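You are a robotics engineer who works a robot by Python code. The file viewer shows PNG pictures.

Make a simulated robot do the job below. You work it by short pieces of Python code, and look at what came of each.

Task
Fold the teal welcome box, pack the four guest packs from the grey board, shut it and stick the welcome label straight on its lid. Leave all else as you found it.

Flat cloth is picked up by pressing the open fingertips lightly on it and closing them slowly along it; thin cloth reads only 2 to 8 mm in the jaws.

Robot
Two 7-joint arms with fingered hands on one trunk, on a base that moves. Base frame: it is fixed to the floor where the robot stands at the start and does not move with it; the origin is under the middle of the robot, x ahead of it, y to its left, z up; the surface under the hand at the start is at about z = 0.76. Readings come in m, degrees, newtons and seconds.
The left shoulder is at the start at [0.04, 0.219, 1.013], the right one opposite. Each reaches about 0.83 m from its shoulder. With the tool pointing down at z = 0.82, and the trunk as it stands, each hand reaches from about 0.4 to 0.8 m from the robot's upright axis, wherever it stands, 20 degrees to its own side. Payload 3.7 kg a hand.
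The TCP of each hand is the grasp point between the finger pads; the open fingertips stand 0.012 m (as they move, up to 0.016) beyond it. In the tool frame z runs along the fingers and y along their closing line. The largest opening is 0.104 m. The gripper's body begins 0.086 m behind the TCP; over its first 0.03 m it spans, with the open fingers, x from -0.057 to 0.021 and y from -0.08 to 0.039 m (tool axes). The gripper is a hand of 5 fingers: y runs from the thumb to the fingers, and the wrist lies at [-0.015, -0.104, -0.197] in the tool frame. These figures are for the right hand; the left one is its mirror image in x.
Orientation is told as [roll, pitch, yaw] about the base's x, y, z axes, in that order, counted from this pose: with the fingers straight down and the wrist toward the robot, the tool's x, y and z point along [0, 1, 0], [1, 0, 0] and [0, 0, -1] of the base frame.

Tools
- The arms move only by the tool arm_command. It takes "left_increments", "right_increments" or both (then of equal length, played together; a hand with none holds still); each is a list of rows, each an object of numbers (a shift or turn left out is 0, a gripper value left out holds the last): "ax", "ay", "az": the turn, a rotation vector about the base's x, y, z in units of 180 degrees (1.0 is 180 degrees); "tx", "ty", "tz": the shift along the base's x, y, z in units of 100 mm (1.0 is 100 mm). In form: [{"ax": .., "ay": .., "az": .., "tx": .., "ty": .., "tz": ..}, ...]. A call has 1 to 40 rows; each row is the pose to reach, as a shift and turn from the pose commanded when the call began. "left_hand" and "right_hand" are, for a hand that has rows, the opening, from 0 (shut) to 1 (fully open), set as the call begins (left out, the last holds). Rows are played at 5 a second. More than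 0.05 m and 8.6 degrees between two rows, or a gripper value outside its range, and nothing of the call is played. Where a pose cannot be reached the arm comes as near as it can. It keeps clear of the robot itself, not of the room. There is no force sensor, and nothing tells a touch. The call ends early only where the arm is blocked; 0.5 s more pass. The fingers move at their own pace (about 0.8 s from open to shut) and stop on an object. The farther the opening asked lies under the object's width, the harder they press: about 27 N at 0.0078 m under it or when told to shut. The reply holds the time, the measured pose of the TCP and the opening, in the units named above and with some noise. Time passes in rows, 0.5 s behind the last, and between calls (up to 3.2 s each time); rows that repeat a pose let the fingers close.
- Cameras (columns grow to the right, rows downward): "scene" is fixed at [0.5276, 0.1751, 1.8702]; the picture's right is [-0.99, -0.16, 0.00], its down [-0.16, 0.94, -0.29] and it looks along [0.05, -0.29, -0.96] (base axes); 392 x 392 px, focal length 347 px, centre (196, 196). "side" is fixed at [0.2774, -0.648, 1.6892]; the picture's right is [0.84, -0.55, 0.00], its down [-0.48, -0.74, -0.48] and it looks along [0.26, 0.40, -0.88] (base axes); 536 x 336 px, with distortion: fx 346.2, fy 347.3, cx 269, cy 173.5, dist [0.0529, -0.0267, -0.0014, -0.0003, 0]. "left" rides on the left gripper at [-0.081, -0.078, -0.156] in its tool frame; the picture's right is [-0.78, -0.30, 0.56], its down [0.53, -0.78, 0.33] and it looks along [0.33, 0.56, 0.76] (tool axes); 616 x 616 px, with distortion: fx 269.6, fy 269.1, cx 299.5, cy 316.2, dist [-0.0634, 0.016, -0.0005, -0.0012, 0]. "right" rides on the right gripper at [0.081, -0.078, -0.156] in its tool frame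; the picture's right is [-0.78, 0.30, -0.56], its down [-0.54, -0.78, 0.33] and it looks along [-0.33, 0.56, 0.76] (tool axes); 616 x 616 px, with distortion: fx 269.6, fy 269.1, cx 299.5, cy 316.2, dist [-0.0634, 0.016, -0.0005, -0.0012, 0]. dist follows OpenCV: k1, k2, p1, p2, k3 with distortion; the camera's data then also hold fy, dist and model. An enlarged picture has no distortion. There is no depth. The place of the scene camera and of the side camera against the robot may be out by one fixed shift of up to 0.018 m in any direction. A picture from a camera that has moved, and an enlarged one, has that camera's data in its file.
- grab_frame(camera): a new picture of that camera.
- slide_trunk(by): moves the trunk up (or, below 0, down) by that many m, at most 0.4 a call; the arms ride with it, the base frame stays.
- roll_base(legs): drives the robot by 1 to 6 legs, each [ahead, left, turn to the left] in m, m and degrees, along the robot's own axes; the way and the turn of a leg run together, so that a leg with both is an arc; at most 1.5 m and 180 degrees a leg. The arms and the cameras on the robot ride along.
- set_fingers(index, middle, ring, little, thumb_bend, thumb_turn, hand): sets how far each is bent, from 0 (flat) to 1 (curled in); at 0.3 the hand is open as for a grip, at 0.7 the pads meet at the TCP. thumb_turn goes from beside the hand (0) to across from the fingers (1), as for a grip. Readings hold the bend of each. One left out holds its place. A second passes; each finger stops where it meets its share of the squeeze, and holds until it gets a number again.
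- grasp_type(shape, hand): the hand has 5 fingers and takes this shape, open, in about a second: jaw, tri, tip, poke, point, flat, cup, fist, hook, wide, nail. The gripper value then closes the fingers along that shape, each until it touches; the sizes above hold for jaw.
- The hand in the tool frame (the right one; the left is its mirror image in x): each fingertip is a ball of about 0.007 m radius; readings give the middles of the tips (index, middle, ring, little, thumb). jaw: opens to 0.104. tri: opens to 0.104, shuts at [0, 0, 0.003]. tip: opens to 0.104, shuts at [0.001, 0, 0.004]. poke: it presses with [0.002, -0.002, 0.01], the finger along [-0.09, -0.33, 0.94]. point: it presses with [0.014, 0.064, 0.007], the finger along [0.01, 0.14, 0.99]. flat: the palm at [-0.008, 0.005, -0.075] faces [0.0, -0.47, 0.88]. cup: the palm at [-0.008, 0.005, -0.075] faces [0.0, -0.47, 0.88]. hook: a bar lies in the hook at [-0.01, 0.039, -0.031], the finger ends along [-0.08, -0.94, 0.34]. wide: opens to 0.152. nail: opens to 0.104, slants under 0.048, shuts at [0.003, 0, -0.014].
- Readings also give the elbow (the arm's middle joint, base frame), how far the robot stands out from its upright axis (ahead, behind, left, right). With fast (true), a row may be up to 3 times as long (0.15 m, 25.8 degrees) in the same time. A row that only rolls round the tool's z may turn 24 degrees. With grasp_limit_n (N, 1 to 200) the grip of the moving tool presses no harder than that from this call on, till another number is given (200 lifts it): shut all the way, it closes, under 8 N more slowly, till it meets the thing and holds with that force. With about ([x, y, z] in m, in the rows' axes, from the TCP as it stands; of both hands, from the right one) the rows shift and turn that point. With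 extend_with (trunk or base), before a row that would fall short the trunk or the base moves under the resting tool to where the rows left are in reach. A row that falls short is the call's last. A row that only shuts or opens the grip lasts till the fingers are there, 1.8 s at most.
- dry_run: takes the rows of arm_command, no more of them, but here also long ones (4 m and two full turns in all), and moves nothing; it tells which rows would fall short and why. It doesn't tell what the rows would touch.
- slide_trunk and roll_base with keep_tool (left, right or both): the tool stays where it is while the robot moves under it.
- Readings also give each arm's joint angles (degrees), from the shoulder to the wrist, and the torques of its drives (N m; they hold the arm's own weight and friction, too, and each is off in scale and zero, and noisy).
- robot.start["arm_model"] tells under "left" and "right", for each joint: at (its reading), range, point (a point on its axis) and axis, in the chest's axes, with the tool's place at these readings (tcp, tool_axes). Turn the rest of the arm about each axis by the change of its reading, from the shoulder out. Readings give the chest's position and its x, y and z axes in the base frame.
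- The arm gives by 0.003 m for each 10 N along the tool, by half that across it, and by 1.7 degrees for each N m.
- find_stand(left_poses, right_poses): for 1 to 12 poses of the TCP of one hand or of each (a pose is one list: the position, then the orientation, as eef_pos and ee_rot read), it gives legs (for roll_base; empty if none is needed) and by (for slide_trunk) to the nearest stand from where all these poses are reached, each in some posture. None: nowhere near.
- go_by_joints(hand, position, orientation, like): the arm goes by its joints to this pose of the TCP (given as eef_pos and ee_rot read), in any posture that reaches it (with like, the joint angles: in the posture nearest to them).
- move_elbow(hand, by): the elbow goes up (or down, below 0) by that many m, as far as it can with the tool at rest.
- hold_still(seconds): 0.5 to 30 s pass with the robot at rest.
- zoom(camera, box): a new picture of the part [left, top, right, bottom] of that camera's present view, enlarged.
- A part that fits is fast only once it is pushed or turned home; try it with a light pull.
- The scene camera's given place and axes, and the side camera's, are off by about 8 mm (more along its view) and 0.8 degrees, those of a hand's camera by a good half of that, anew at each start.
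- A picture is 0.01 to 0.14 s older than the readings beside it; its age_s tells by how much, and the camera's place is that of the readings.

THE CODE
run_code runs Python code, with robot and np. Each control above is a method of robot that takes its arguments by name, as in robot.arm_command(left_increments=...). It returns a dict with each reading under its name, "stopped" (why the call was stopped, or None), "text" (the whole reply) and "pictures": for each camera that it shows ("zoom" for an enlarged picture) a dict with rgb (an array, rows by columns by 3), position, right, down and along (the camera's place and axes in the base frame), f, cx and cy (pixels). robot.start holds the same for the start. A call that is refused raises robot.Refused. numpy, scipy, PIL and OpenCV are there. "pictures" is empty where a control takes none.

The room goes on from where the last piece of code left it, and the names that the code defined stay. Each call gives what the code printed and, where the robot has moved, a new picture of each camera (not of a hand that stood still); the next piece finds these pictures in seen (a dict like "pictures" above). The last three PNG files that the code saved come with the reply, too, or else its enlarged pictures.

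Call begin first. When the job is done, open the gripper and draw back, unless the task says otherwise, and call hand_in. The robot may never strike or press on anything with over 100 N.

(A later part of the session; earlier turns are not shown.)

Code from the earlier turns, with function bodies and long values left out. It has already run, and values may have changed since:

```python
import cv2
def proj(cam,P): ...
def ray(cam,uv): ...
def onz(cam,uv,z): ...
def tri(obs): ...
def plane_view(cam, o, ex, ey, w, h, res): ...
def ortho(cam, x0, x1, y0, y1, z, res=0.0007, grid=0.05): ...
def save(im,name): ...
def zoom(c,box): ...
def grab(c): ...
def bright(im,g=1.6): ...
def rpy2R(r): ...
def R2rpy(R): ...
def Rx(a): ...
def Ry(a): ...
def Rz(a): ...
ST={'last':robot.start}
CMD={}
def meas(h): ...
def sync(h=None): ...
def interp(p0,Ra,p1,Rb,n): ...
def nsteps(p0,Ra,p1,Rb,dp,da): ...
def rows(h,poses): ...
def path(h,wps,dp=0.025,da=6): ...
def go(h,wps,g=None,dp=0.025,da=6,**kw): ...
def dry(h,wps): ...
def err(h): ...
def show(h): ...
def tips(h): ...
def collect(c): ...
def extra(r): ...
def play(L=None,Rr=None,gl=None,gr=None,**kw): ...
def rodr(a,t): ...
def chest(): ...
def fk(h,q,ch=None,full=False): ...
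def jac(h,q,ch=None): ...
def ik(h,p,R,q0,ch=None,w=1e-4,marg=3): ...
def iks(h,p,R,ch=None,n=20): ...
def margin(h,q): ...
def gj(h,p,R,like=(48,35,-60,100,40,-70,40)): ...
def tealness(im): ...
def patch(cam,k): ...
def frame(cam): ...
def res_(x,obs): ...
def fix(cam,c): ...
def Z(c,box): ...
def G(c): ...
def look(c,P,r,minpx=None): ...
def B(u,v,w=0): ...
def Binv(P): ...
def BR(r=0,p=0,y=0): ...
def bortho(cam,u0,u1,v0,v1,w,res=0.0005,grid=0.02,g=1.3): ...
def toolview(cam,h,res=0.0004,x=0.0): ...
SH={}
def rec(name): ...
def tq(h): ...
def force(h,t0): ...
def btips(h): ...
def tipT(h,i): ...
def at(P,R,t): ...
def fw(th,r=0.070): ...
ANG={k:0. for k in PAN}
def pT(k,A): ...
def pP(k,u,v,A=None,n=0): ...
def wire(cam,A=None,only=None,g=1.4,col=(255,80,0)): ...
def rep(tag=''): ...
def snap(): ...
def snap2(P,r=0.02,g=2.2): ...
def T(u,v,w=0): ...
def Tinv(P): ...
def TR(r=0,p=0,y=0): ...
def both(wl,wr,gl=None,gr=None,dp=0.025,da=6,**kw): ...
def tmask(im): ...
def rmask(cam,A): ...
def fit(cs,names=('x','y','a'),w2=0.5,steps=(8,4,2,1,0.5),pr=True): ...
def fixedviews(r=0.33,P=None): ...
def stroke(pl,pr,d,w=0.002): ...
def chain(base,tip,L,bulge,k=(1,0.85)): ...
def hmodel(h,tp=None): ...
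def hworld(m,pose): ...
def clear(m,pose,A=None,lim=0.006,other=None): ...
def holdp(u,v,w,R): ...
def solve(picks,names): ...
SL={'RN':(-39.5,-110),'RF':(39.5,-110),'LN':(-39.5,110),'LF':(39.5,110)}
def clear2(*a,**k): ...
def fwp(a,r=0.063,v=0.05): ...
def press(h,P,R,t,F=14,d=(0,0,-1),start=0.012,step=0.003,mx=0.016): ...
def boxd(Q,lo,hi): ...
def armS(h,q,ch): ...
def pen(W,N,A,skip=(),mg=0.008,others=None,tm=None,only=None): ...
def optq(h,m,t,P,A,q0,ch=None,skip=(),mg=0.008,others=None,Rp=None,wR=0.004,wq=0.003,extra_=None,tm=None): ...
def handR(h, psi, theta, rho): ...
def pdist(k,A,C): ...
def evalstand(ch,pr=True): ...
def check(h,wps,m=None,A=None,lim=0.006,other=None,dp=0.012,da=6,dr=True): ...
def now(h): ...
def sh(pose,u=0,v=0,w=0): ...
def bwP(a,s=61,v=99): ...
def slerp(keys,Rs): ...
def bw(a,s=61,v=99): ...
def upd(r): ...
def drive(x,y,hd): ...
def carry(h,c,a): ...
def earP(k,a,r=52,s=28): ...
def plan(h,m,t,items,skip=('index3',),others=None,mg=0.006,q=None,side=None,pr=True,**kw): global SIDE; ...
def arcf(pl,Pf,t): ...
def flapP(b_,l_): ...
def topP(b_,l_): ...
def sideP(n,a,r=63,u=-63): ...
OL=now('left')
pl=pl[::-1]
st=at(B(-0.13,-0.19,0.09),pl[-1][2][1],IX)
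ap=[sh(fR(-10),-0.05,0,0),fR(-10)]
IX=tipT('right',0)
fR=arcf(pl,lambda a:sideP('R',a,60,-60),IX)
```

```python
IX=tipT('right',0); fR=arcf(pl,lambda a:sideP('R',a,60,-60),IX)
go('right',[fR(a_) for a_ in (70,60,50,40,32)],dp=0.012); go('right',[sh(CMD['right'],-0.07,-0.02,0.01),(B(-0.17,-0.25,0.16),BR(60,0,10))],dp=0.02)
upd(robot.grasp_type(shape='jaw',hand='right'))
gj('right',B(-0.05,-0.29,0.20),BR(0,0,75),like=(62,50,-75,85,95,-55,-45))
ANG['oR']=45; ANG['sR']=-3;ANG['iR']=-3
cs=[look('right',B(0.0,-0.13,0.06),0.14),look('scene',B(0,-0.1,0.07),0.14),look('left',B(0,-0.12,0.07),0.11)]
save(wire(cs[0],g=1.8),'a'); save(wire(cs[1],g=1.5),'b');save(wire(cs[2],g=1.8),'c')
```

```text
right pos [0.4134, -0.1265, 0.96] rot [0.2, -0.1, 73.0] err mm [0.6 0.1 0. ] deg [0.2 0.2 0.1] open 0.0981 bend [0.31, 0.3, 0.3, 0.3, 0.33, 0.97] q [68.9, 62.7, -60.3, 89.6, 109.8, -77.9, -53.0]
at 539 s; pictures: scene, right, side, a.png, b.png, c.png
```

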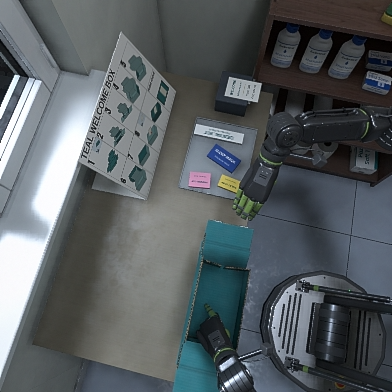

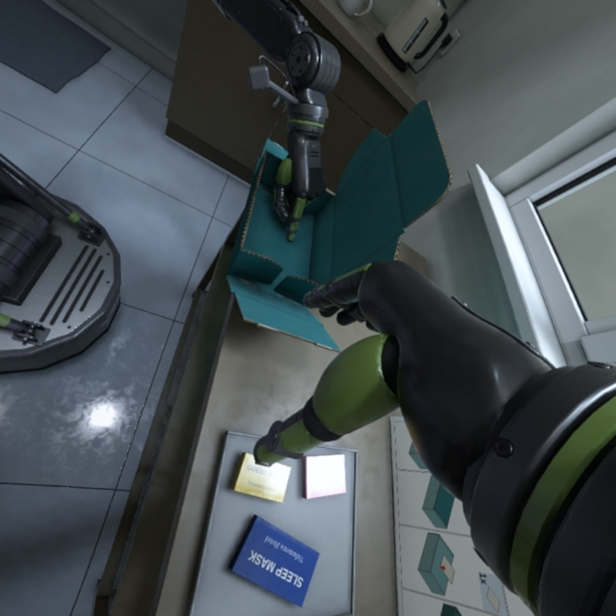

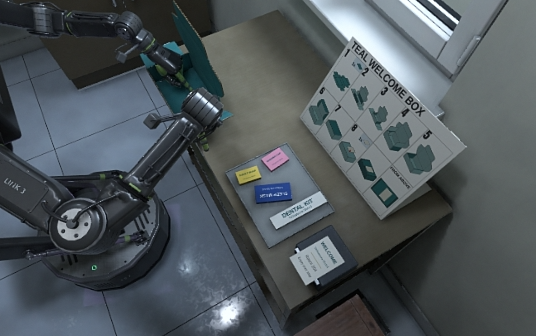

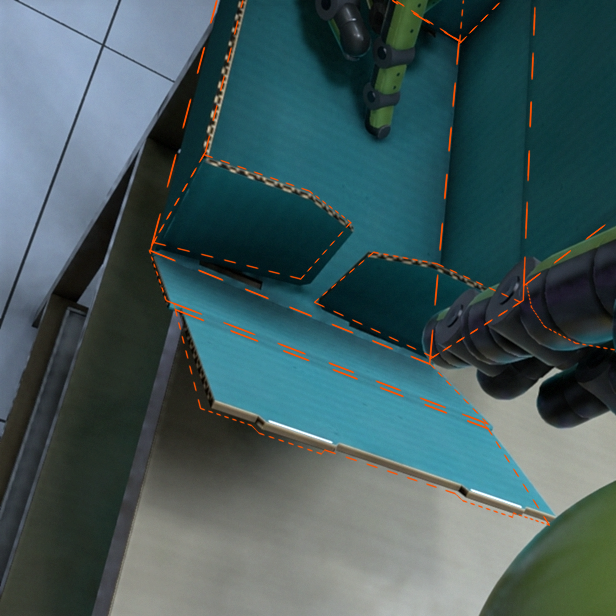

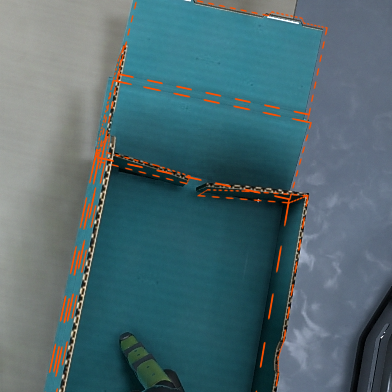

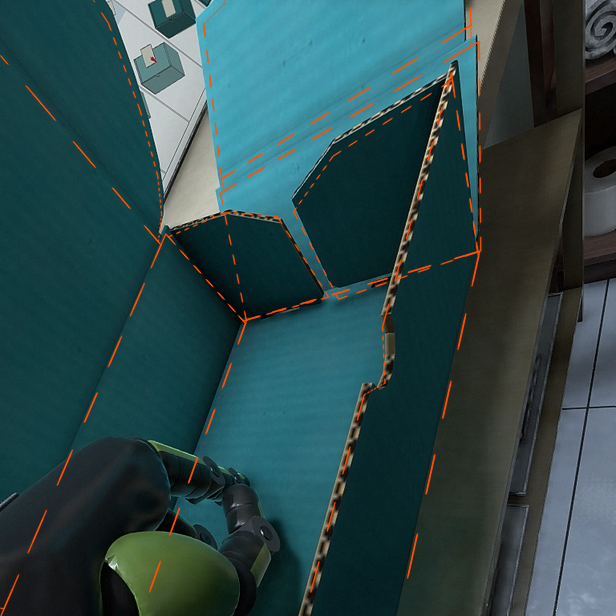

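```python
ANG['oR']=44; ANG['sR']=-2;ANG['iR']=-2
J1=np.array([[0.006,0.0585,0.003],[-0.011,0.059,0.004],[-0.028,0.06,0],[-0.043,0.057,-0.019],[0,-0.0595,0.002]]);J5=SH['jaw0.5'][1];J0=np.array([[0.006,0.007,0.004],[-0.011,0.007,0.004],[-0.027,0.008,0],[-0.042,0.01,-0.012],[0,-0.008,0.003]])
def jtips(h,g):
    t=J5+(J1-J5)*(g-0.5)*2 if g>0.5 else J0+(J5-J0)*g*2
    return t*([-1,1,1] if h=='left' else [1,1,1])
def SA(n,o,ga): return {'o'+n:o,'s'+n:ga/2,'i'+n:ga/2}
def rollpose(n,o,ga,r,pit,g,yaw=88,u=-8,off=8.5):
    s=1 if n=='L' else -1; h='left' if n=='L' else 'right'; t=jtips(h,g)[:2].mean(0)
    return at(pP('i'+n,u,s*(196.5+r),SA(n,o,ga),n=-2-off),BR(0,pit,-s*yaw),t)
KEY=[(42,-4,66,-38,0.6),(60,5,64,-32,0.6),(78,18,62,-26,0.6),(90,35,60,-22,0.6),(90,60,57,-20,0.6),(90,90,55,-20,0.6),(90,110,55,-18,0.6),(90,125,54,-14,0.54),(90,140,53,-10,0.45),(90,152,52,-6,0.36),(90,163,52,-3,0.26),(90,172,52,0,0.18),(90,180,52,0,0.12)]
mLh=(hmodel('left'),meas('left'))
for k in KEY:
    m=hmodel('right',jtips('right',k[4])); p=rollpose('R',*k)
    print(k,(Binv(p[0]+p[1]@jtips('right',k[4])[4])*1000).round(0),clear2(m,p,SA('R',*k[:2]),other=mLh))
p0=rollpose('R',*KEY[0]); ap=[sh(p0,0,-0.05,0.03),sh(p0,0,-0.03,-0.008),sh(p0,0,-0.004,-0.004)]
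check('right',ap,m=hmodel('right',jtips('right',0.6))); print(dry('right',ap+[rollpose('R',*k) for k in KEY]).split('\n')[0])
```

```text
(42, -4, 66, -38, 0.6) [ -13. -295.   41.] {'iR': (('middle3',), -8.0)}
(60, 5, 64, -32, 0.6) [ -13. -258.   85.] {'iR': (('middle3',), -5.8)}
(78, 18, 62, -26, 0.6) [ -13. -205.  111.] {'iR': (('middle3',), -1.1)}
(90, 35, 60, -22, 0.6) [ -13. -160.  109.] {'iR': (('index3',), 1.5)}
(90, 60, 57, -20, 0.6) [ -13. -141.   94.] {'iR': (('index3',), 1.5)}
(90, 90, 55, -20, 0.6) [ -13. -129.   65.] {'oR': (('thumb3',), 3.4), 'iR': (('middle3',), 1.5)}
(90, 110, 55, -18, 0.6) [ -13. -128.   48.] {'oR': (('thumb3',), 3.3), 'iR': (('middle3',), 1.5)}
(90, 125, 54, -14, 0.54) [ -13. -128.   40.] {'oR': (('thumb3',), 3.2), 'iR': (('middle3',), 1.5)}
(90, 140, 53, -10, 0.45) [ -13. -128.   34.] {'oR': (('thumb3',), 2.9), 'iR': (('middle3',), 1.4)}
(90, 152, 52, -6, 0.36) [ -12. -128.   32.] {'oR': (('thumb3',), 2.5), 'iR': (('middle3',), 1.4)}
(90, 163, 52, -3, 0.26) [ -12. -126.   29.] {'oR': (('thumb3',), 0.7), 'iR': (('middle3',), 1.3)}
(90, 172, 52, 0, 0.18) [ -12. -125.   27.] {'eFR': (('index3',), 5.8), 'oR': (('thumb3',), 0.1), 'iR': (('middle3',), 1.3)}
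(90, 180, 52, 0, 0.12) [ -12. -126.   25.] {'eFR': (('index3',), -1.2), 'eBR': (('ring3',), 5.0), 'oR': (('thumb3',), 1.0), 'iR': (('middle3',), 1.3)}
right clear {'iR': ('middle2', -2.1, '17/17')} margin 6 ikerr 0.002 q [  54.   37.  -52.   29.  136.  -97. -110.]
   every row is in reach
every row is in reach
at 539 s; pictures: scene, side
```

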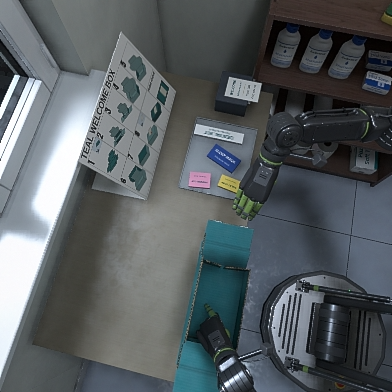

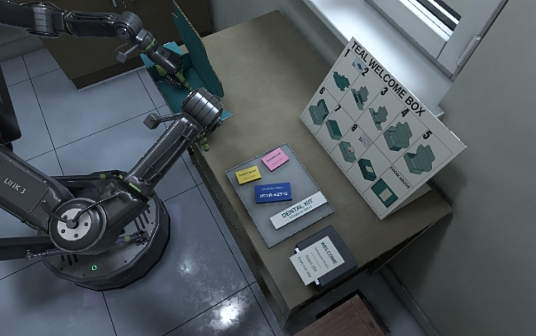

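```python
go('right',[(None,None)]*3,g=0.6,grasp_limit_n=200)
def rk(n,k,yaw): return rollpose(n,*k,yaw=yaw)
p0=rollpose('R',36,-4,66,-36,0.6,yaw=74); ap=[sh(p0,0,-0.035,0.05),sh(p0,0,-0.02,0.0),p0]; check('right',ap)
go('right',ap,dp=0.02); show('right')
go('right',[rk('R',KEY[0],74),rollpose('R',51,0,65,-35,0.6,yaw=76),rk('R',KEY[1],78),rollpose('R',69,11,63,-29,0.6,yaw=81),rk('R',KEY[2],84),rk('R',KEY[3],86)],dp=0.008); show('right'); print(btips('right'))
ANG.update(SA('R',90,35))
cs=[look('right',B(0.0,-0.1,0.09),0.1),look('scene',B(0,-0.1,0.07),0.14),look('left',B(0,-0.11,0.08),0.11)]
save(wire(cs[0],g=1.8),'a'); save(wire(cs[2],g=1.8),'c')
```

```text
right clear {} margin 21 ikerr 0.0 q [  41.   50.  -49.   57.  142.  -72. -102.]
   every row is in reach
right pos [0.4427, -0.1098, 0.8167] rot [0.1, -36.2, 71.9] err mm [-1.2  1.4  1. ] deg [0.2 0.  0.1] open 0.0627 bend [0.46, 0.46, 0.46, 0.46, 0.47, 0.99] q [40.0, 50.0, -48.2, 58.1, 141.4, -71.8, -101.0]
right pos [0.4562, 0.0375, 0.8871] rot [0.0, -22.1, 83.8] err mm [ 0.5 -0.1  0.7] deg [ 0.1 -0.  -0.1] open 0.0611 bend [0.47, 0.47, 0.46, 0.46, 0.46, 0.99] q [57.8, 43.1, -60.7, 78.6, 120.7, -63.4, -71.2]
[[ -16.1  -88.5  137. ]
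 [   0.9  -88.8  137.5]
 [  17.1  -89.9  141.2]
 [  33.5  -93.8  154.4]
 [ -15.5 -158.7  109.7]]
at 549 s; pictures: scene, right, side, a.png, c.png
```

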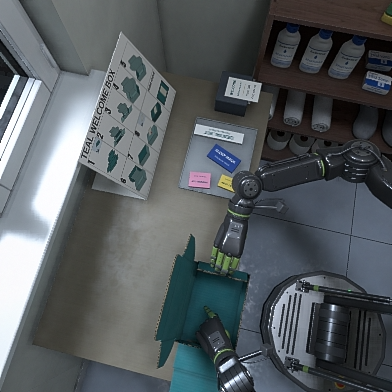

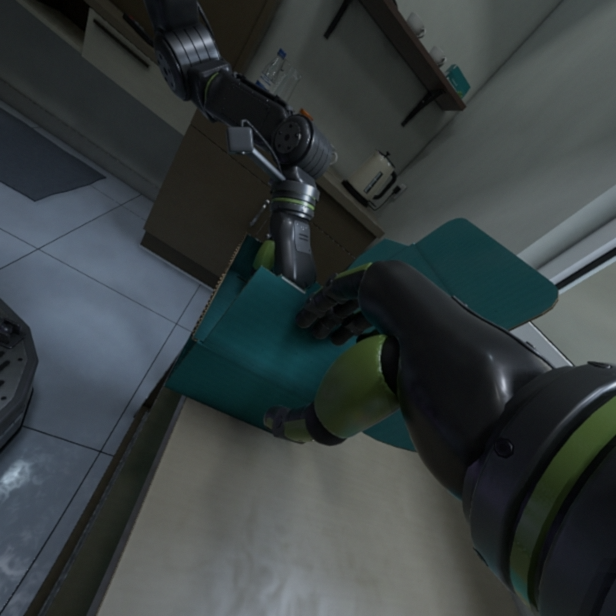

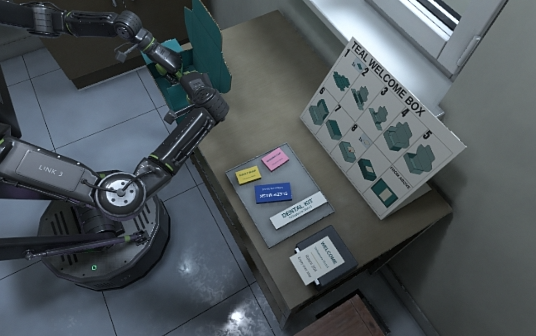

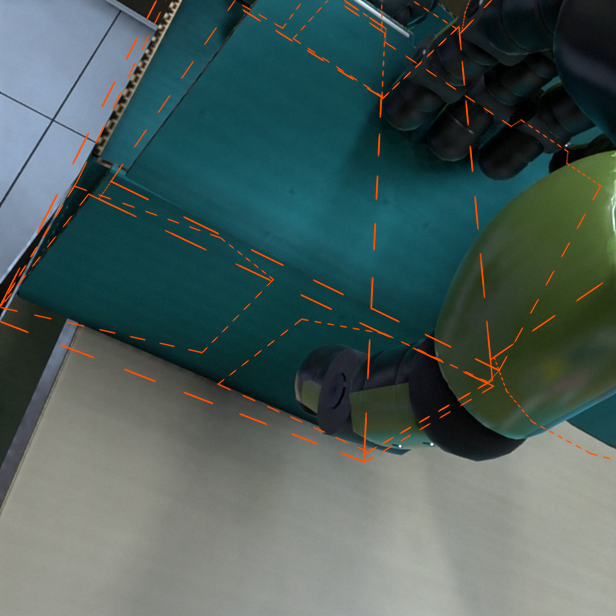

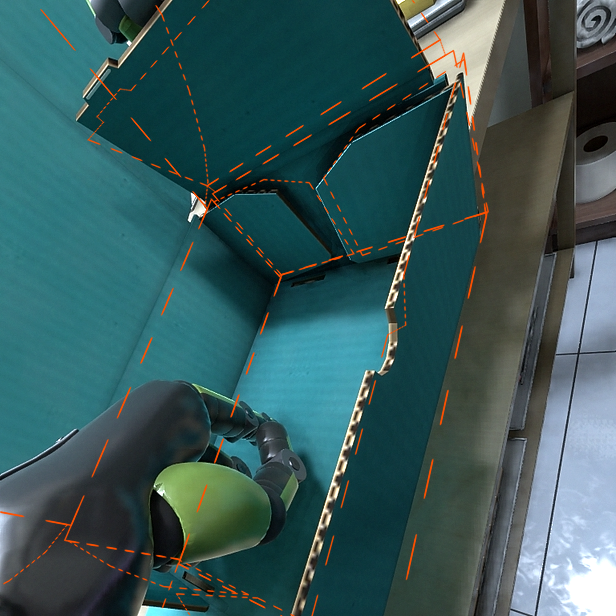

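```python
a=look('left',B(0.02,-0.1,0.06),0.08); b=look('scene',B(0.02,0,0.07),0.17); c=look('side',B(0.02,0,0.1),0.17)
save(bright(a['rgb'],2.2),'a'); save(cv2.resize(bright(b['rgb'],1.6),None,fx=2,fy=2),'b'); save(cv2.resize(bright(c['rgb'],1.6),None,fx=2,fy=2),'c'); print(btips('left')[0],err('left')[0])
```

```text
[25.3 20.4  6.7] [3.7612 2.2839 7.0837]
at 549 s; pictures: a.png, b.png, c.png
```

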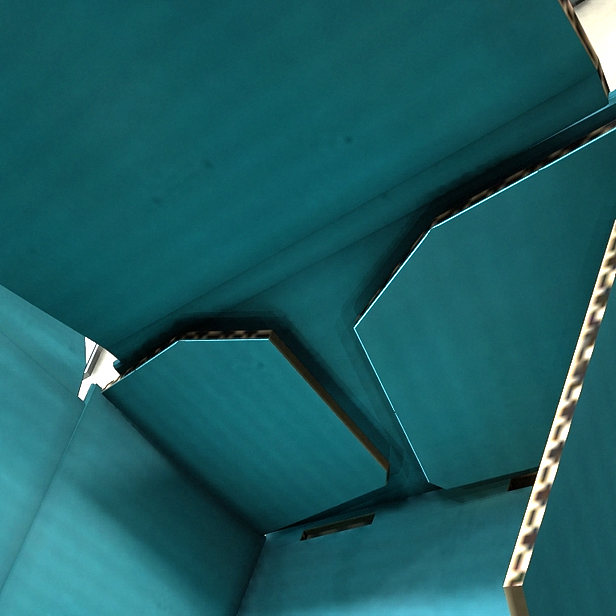

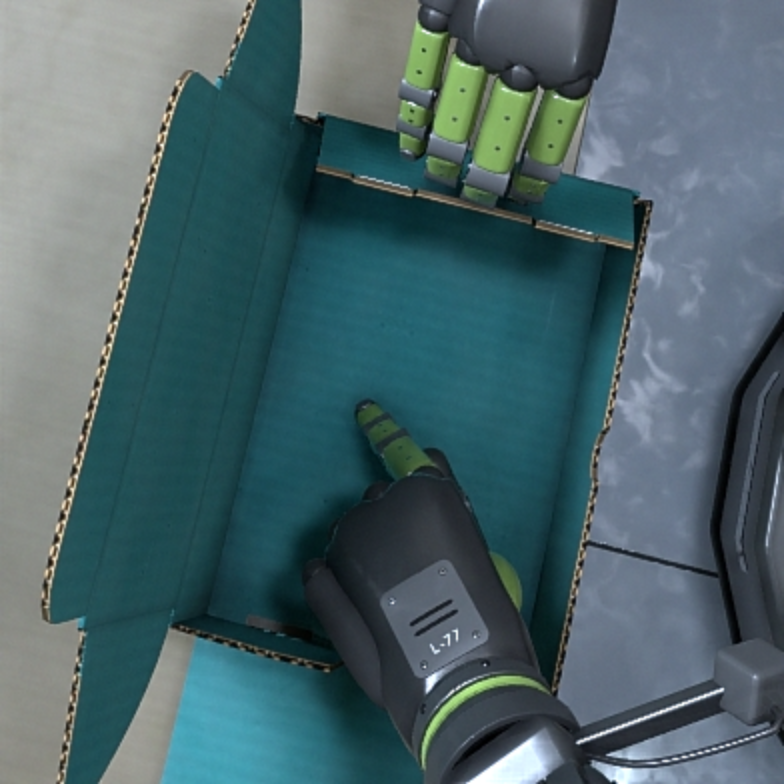

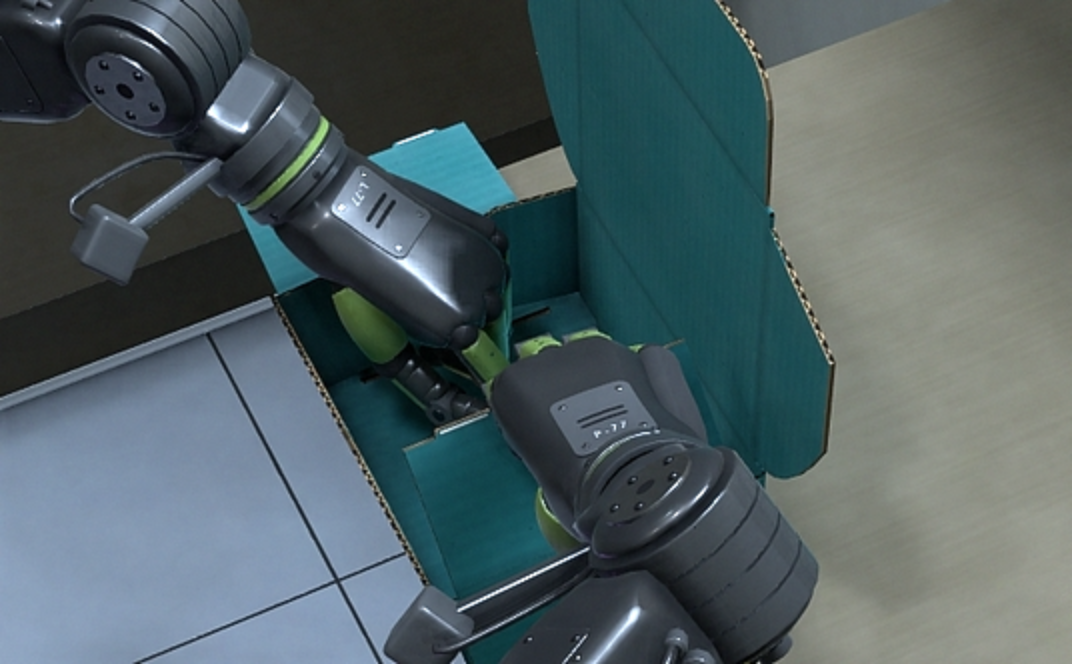

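```python
h2=lambda x,y:(x/2,y/2)
solve([(a,'base',SL['RF'],(337,527)),(a,'base',(74.5,-113),(266,534)),(a,'eBR',(145.5,-113),(104,390)),(a,'eBR',(142.5,-158),(178,339)),(a,'eBR',(130,-183),(270,338)),(a,'eFR',(-142.5,-158),(432,228)),(a,'eFR',(-130,-183),(356,327)),(a,'front',(-147.5,-11),(505,587)),
(a,'oR',(75,-190),(118,362)),(a,'iR',(-72,-196.5),(600,72)),(a,'oR',(-72,-190),(609,95)),
(b,'front',(-147.5,-113),h2(646,202)),(b,'front',(-147.5,-11),h2(606,430)),(b,'base',SL['LF'],h2(278,630)),(b,'eBL',(145.5,113),h2(174,627)),(b,'iR',(69,-269),h2(318,171)),(b,'iR',(-69,-269),h2(633,247)),(b,'lid',(292,-105),h2(222,82)),(b,'lid',(292,105),h2(84,622)),
(c,'front',(-147.5,113),h2(277,297)),(c,'eBL',(145.5,113),h2(577,188)),(c,'iR',(-69,-269),h2(403,450)),(c,'iR',(69,-269),h2(682,340)),(c,'dR',(263,-169),h2(832,362))],['x','y','a','front','back','lid','eBR','eFR','oR','sR','iR'])
save(wire(a,g=2),'a')
```

```text
box in T [-134.6   70.6    0. ] rot -0.27 {'front': 85.5, 'back': 80.5, 'lid': -0.8, 'eBR': 94.4, 'eFR': 95.2, 'oR': 89.2, 'sR': 38.7, 'iR': -14.3} res mm [1.5 2.9 1.5 1.5 0.4 0.3 0.3 0.7 0.6 0.3 1.1 1.7 1.7 1.6 1.8 1.5 0.2 2.7 0.5 2.1 1.3 2.1 2.7 0.3]
at 549 s; pictures: a.png
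```

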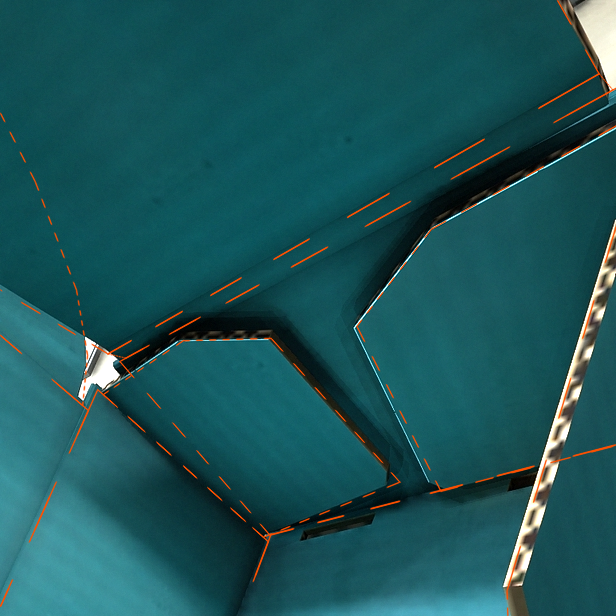

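```python
ANG['sR']=12;ANG['iR']=12
go('right',[rk('R',(90,30,60,-22,0.6),86),rk('R',(90,45,59,-21,0.6),87),rk('R',KEY[4],88),rk('R',(90,75,56,-20,0.6),88),rk('R',KEY[5],88),rk('R',(90,100,55,-19,0.6),88),rk('R',KEY[6],88)],dp=0.007); show('right'); print(btips('right'),btips('left')[0])
ANG.update(SA('R',90,110))
a=look('left',B(0.0,-0.09,0.06),0.1); b=look('right',B(-0.02,-0.1,0.06),0.08)
save(wire(a,g=2),'a'); save(wire(b,g=2),'b')
```

```text
right pos [0.4607, 0.0833, 0.8231] rot [-0.2, -18.5, 84.8] err mm [0.1 2.9 0.8] deg [ 0.5 -0.2  0.2] open 0.0623 bend [0.46, 0.45, 0.46, 0.46, 0.46, 0.99] q [55.7, 35.2, -65.3, 73.6, 114.7, -58.4, -72.4]
[[ -17.1  -52.    71.8]
 [   0.6  -51.2   71.9]
 [  16.4  -52.9   75. ]
 [  32.9  -55.4   88.4]
 [ -13.4 -124.8   47.9]] [19.4  9.9  5.8]
at 553 s; pictures: scene, right, side, a.png, b.png
```

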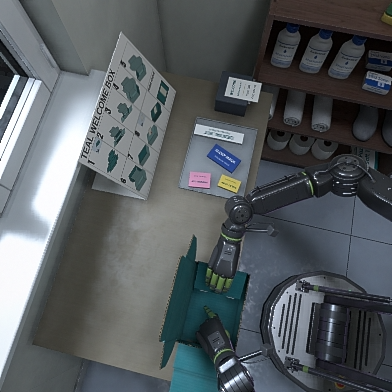

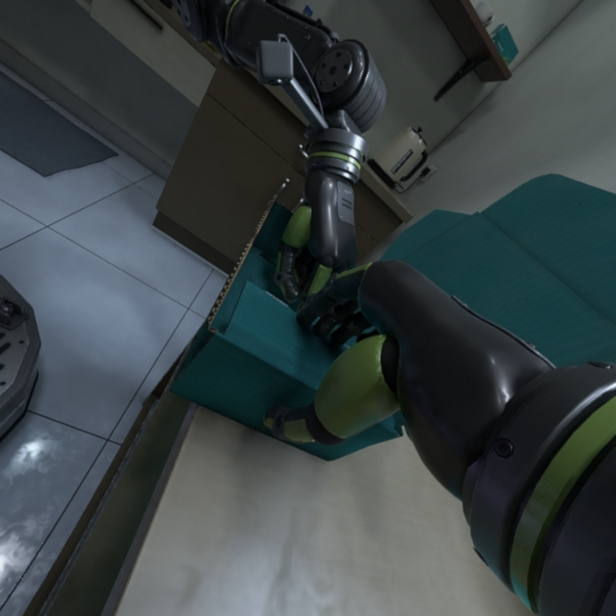

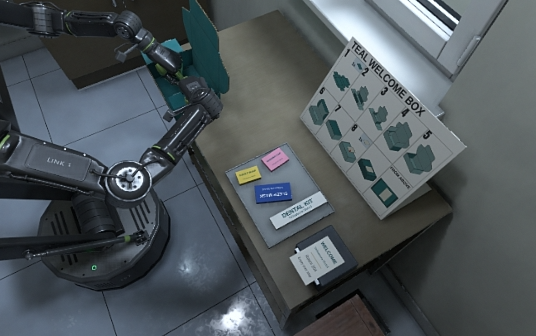

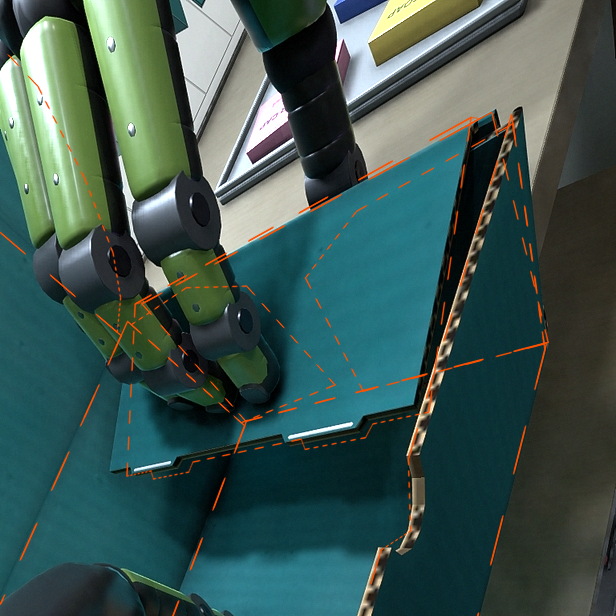

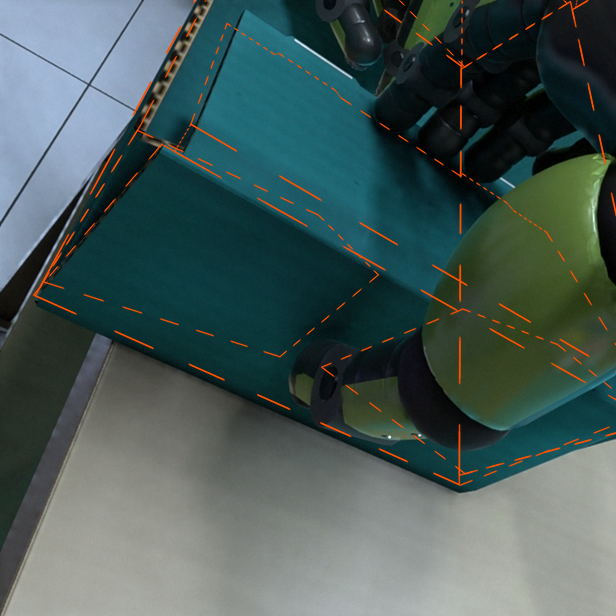

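```python
ims=[]
for k in KEY[7:11]:
    go('right',[rk('R',k,88)],dp=0.006); go('right',[(None,None)]*1,g=k[4],grasp_limit_n=25)
    print(k,err('right')[0].round(1),ST['last']['right_opening'],btips('right')[[0,1,4]].tolist())
    ANG.update(SA('R',*k[:2])); ims.append(wire(look('left',B(0.0,-0.09,0.04),0.085),g=2))
save(np.vstack([np.hstack(ims[:2]),np.hstack(ims[2:])]),'a'); save(wire(look('right',B(-0.02,-0.1,0.06),0.08),g=2),'b')
```

```text
(90, 125, 54, -14, 0.54) [ 1.5  3.1 -0.7] 0.0558 [[-15.6, -54.9, 56.0], [1.2, -55.1, 55.6], [-11.7, -125.5, 39.3]]
(90, 140, 53, -10, 0.45) [ 1.   2.2 -0.1] 0.0441 [[-15.8, -66.2, 43.9], [1.2, -65.8, 43.5], [-12.0, -124.5, 34.3]]
(90, 152, 52, -6, 0.36) [ 0.8  0.8 -1.1] 0.0364 [[-15.4, -75.1, 36.0], [1.5, -73.5, 35.1], [-11.8, -123.2, 31.8]]
(90, 163, 52, -3, 0.26) [-1.2 -3.  -0.9] 0.0238 [[-17.9, -89.4, 28.5], [-0.7, -88.0, 29.8], [-13.0, -123.3, 29.9]]
at 562 s; pictures: scene, right, side, a.png, b.png
```

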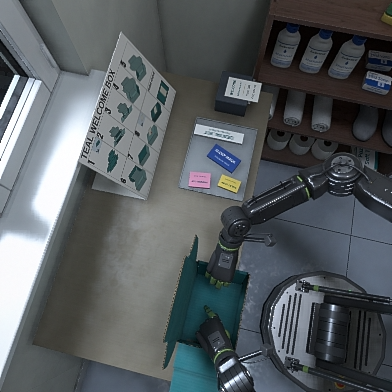

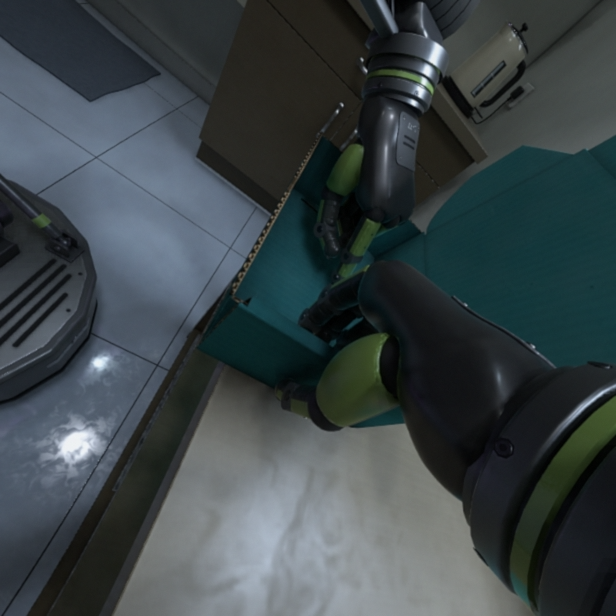

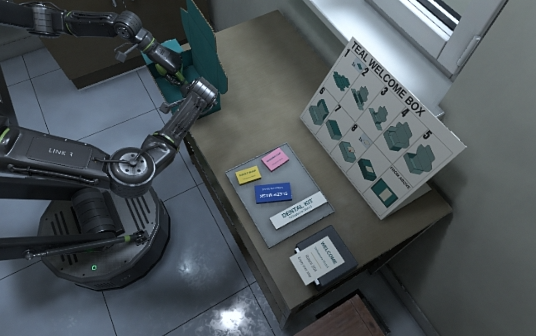

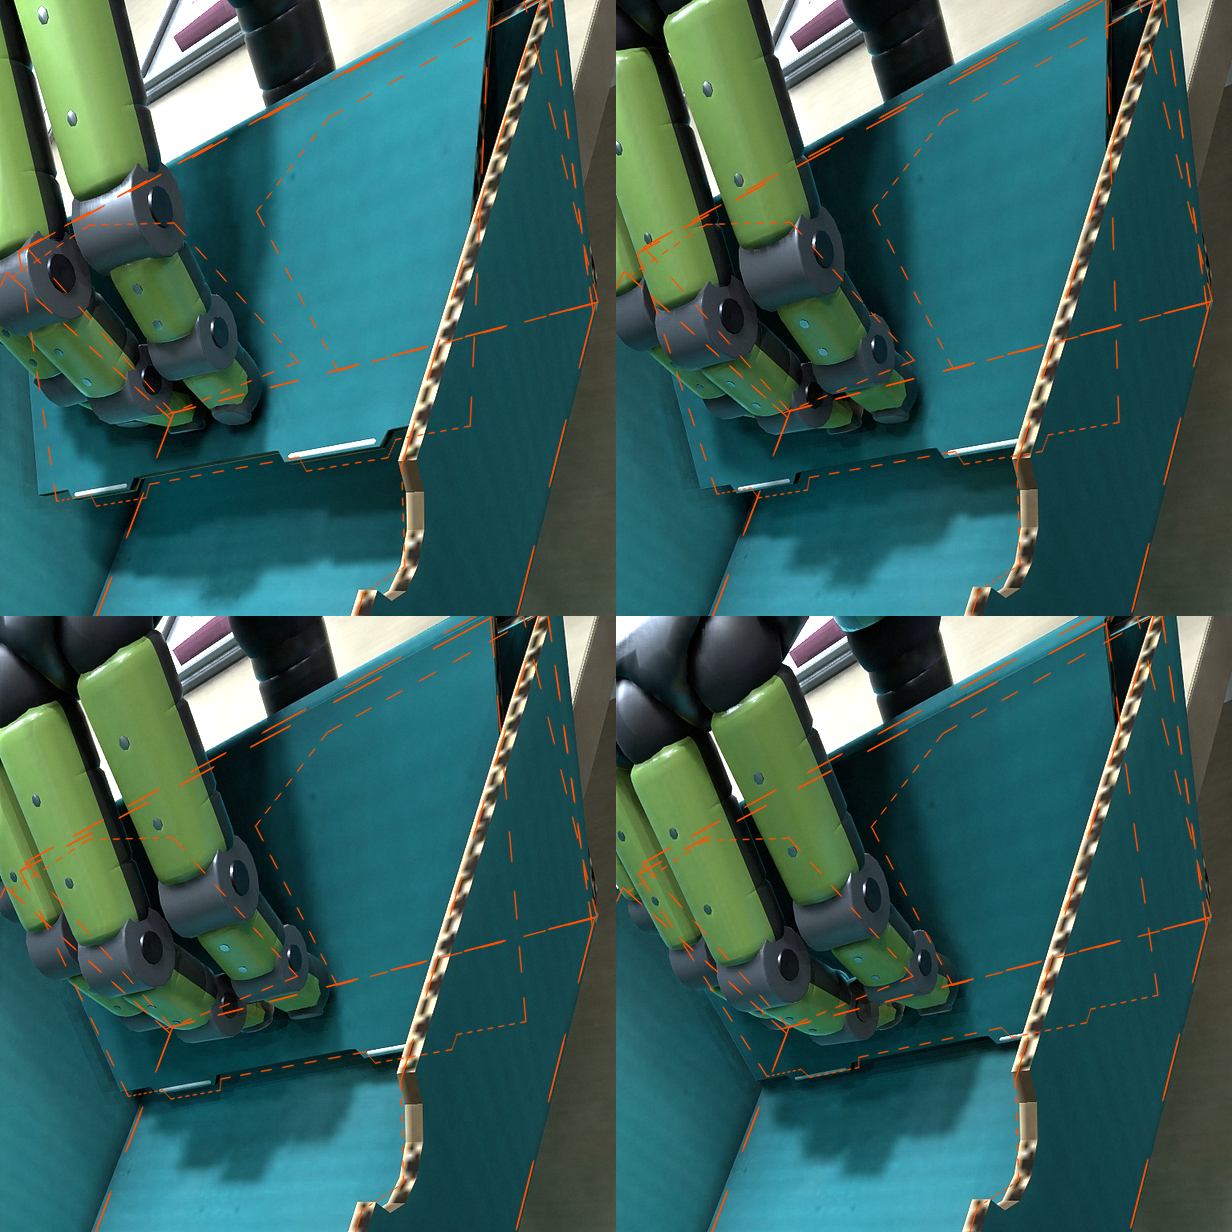

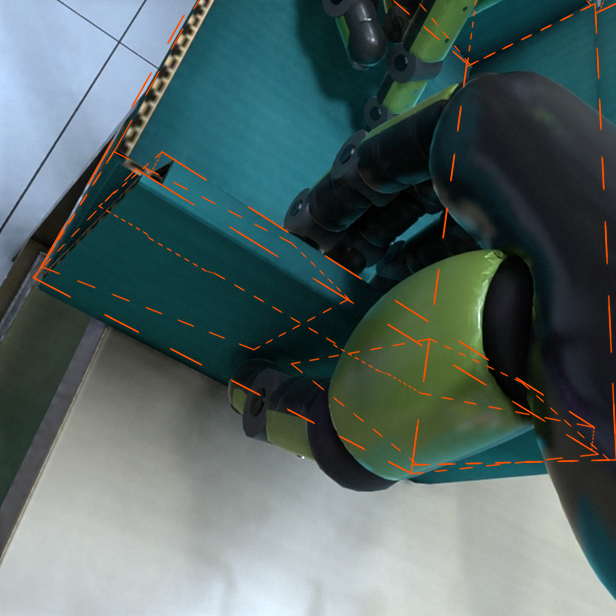

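```python
ims=[]
for k in KEY[11:13]+[(90,180,52,0,0.05)]:
    go('right',[sh(rk('R',k[:4]+(max(k[4],0.10),),88),0,0,0)],dp=0.004); go('right',[(None,None)]*2,g=k[4],grasp_limit_n=25)
    print(k,err('right')[0].round(1),ST['last']['right_opening'],btips('right')[[0,1,2,4]].tolist())
    ANG.update(SA('R',*k[:2])); ims.append(bright(look('left',B(0.02,-0.105,0.015),0.055)['rgb'],2.4))
save(np.hstack(ims[:2]),'a'); save(ims[2],'c'); save(wire(look('right',B(-0.02,-0.1,0.06),0.08),g=2),'b')
```

```text
(90, 172, 52, 0, 0.18) [-1.6 -4.  -1. ] 0.0194 [[-18.4, -98.0, 26.2], [-0.8, -97.5, 26.9], [16.3, -97.5, 30.1], [-14.7, -122.9, 28.2]]
(90, 180, 52, 0, 0.12) [-0.2 -2.2 -0.6] 0.0154 [[-16.7, -103.1, 25.1], [0.7, -102.4, 25.6], [17.2, -102.2, 27.7], [-12.6, -123.1, 27.7]]
(90, 180, 52, 0, 0.05) [-0.2 -1.8 -0.5] 0.0122 [[-17.2, -103.0, 25.5], [1.4, -101.1, 25.7], [16.4, -101.9, 27.6], [-12.3, -121.7, 26.1]]
at 567 s; pictures: scene, right, side, a.png, c.png, b.png
```

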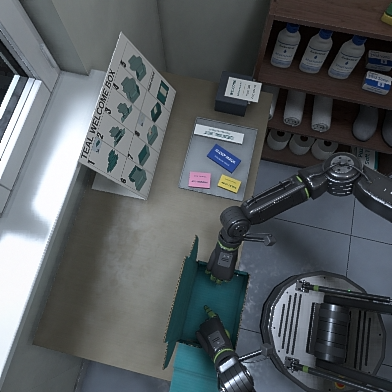

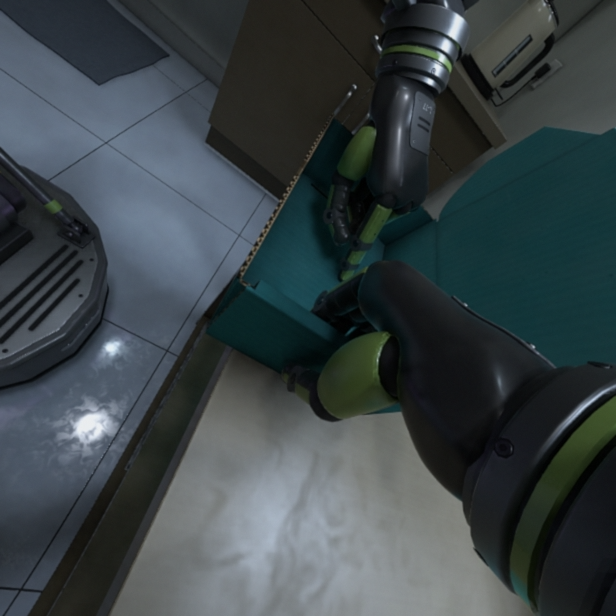

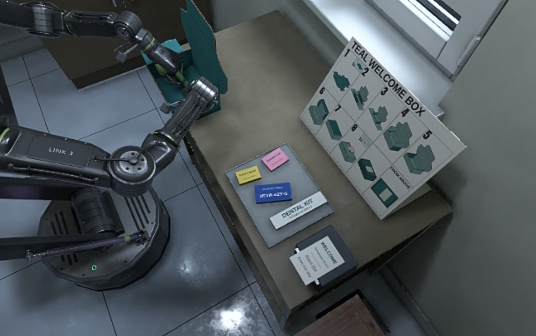

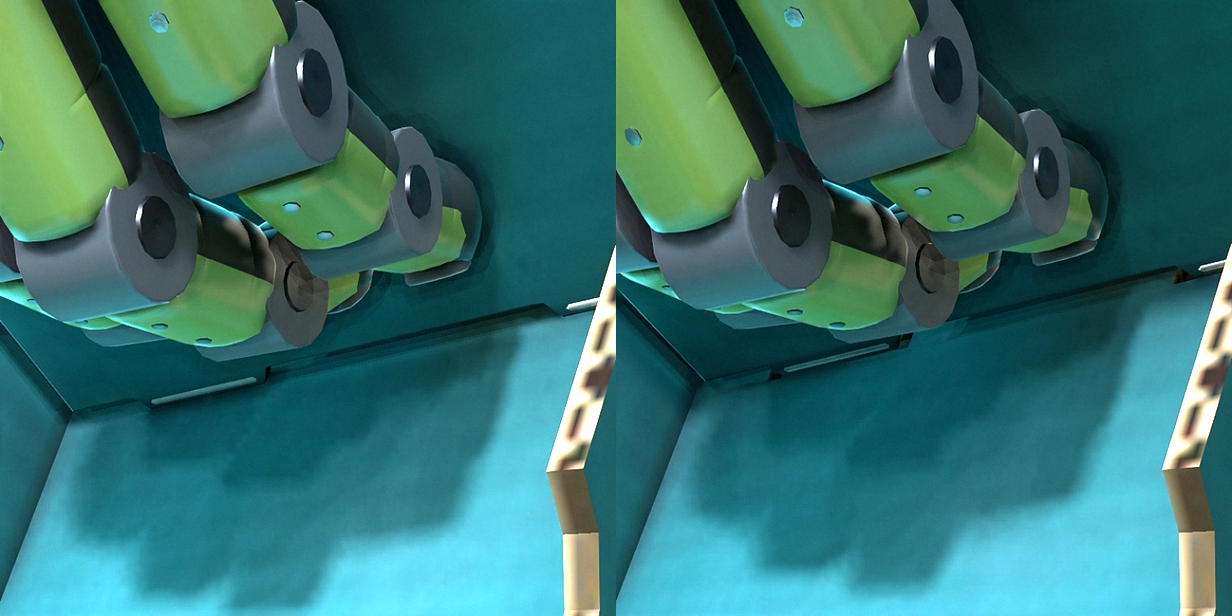

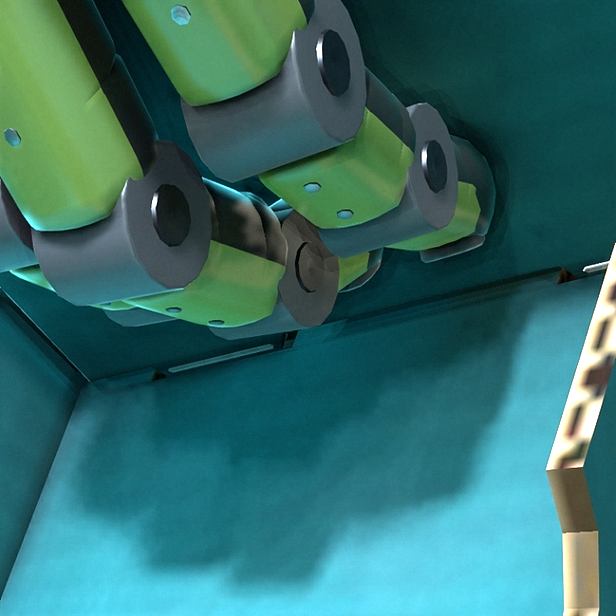

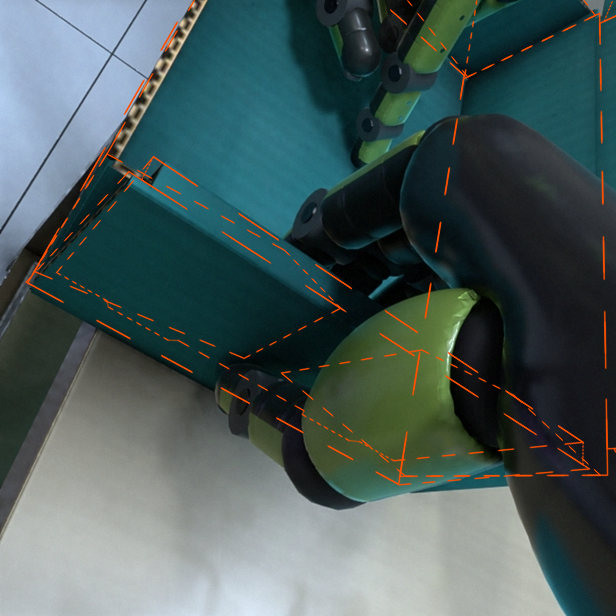

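```python
go('right',[(None,None)]*4,g=0.24); print(err('right')[0].round(1),ST['last']['right_opening'],btips('right')[[0,1,2,4]].tolist())
save(bright(look('left',B(0.02,-0.105,0.015),0.055)['rgb'],2.4),'a'); save(wire(look('right',B(-0.02,-0.1,0.06),0.08),g=2),'b')
```

```text
[-0.7  0.6 -0.8] 0.0241 [[-16.3, -90.9, 22.7], [0.1, -90.5, 23.4], [15.6, -91.0, 27.2], [-11.7, -131.7, 23.6]]
at 569 s; pictures: scene, right, side, a.png, b.png
```

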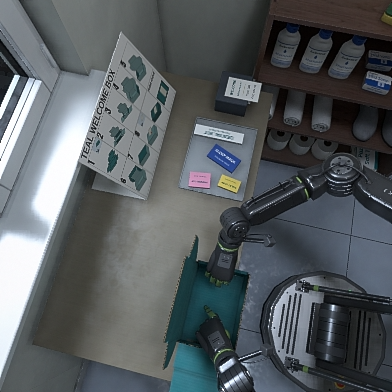

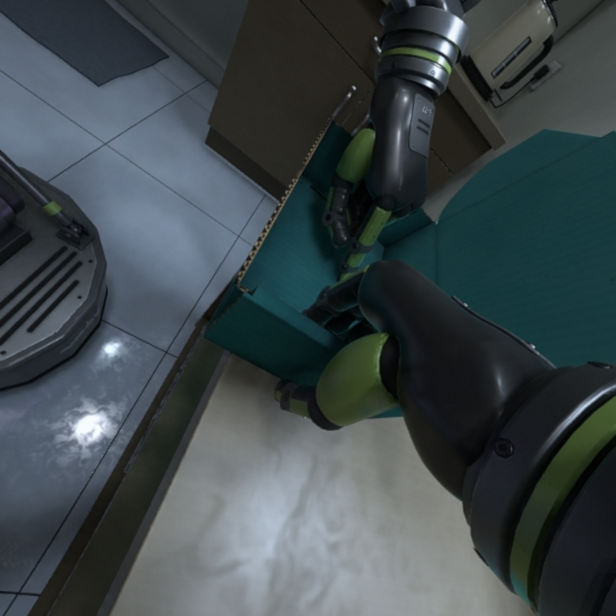

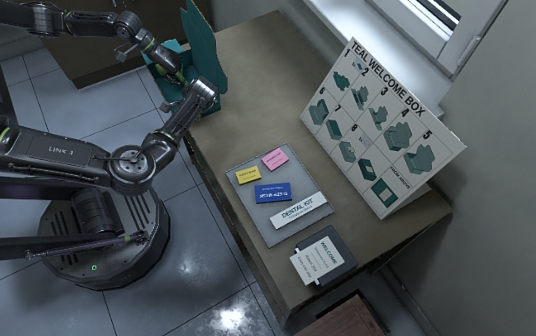

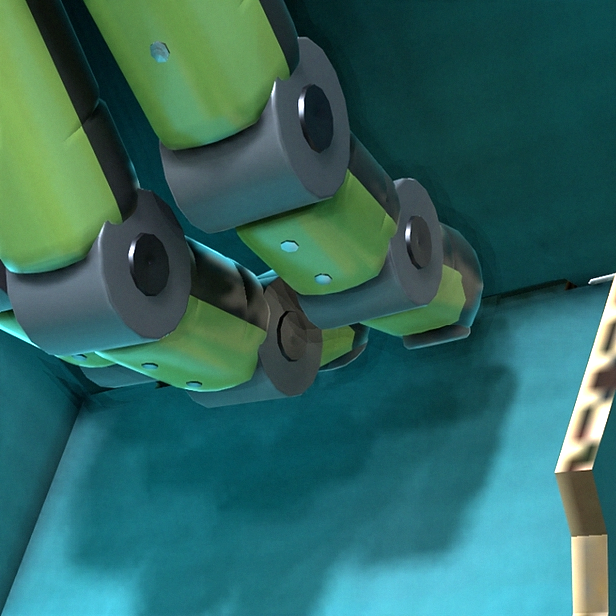

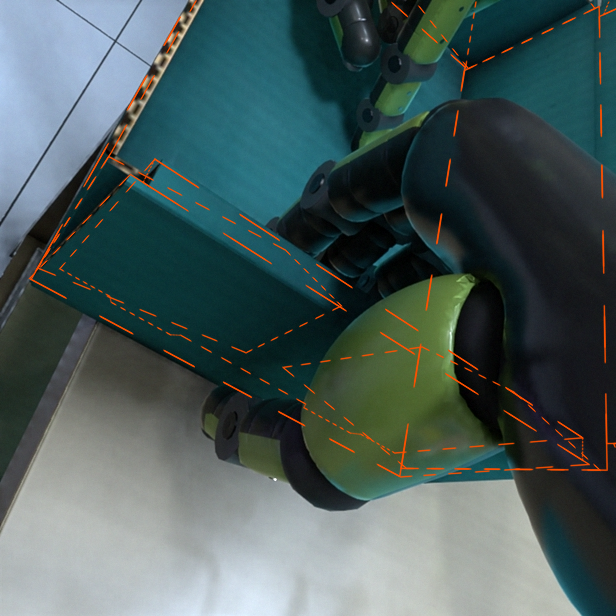

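```python
go('right',[(None,None)]*3,g=0.45,grasp_limit_n=200); go('right',[sh(CMD['right'],0,0,0.085),sh(CMD['right'],-0.04,-0.06,0.12)],dp=0.015)
a=look('left',B(0.0,-0.105,0.04),0.085); b=look('right',B(0,-0.1,0.05),0.09); c=look('left',B(0.03,-0.11,0.005),0.03)
save(wire(a,g=2.2),'a'); save(wire(b,g=2),'b'); save(bright(c['rgb'],2.5),'c')
```

```text
at 573 s; pictures: scene, right, side, a.png, b.png, c.png
```

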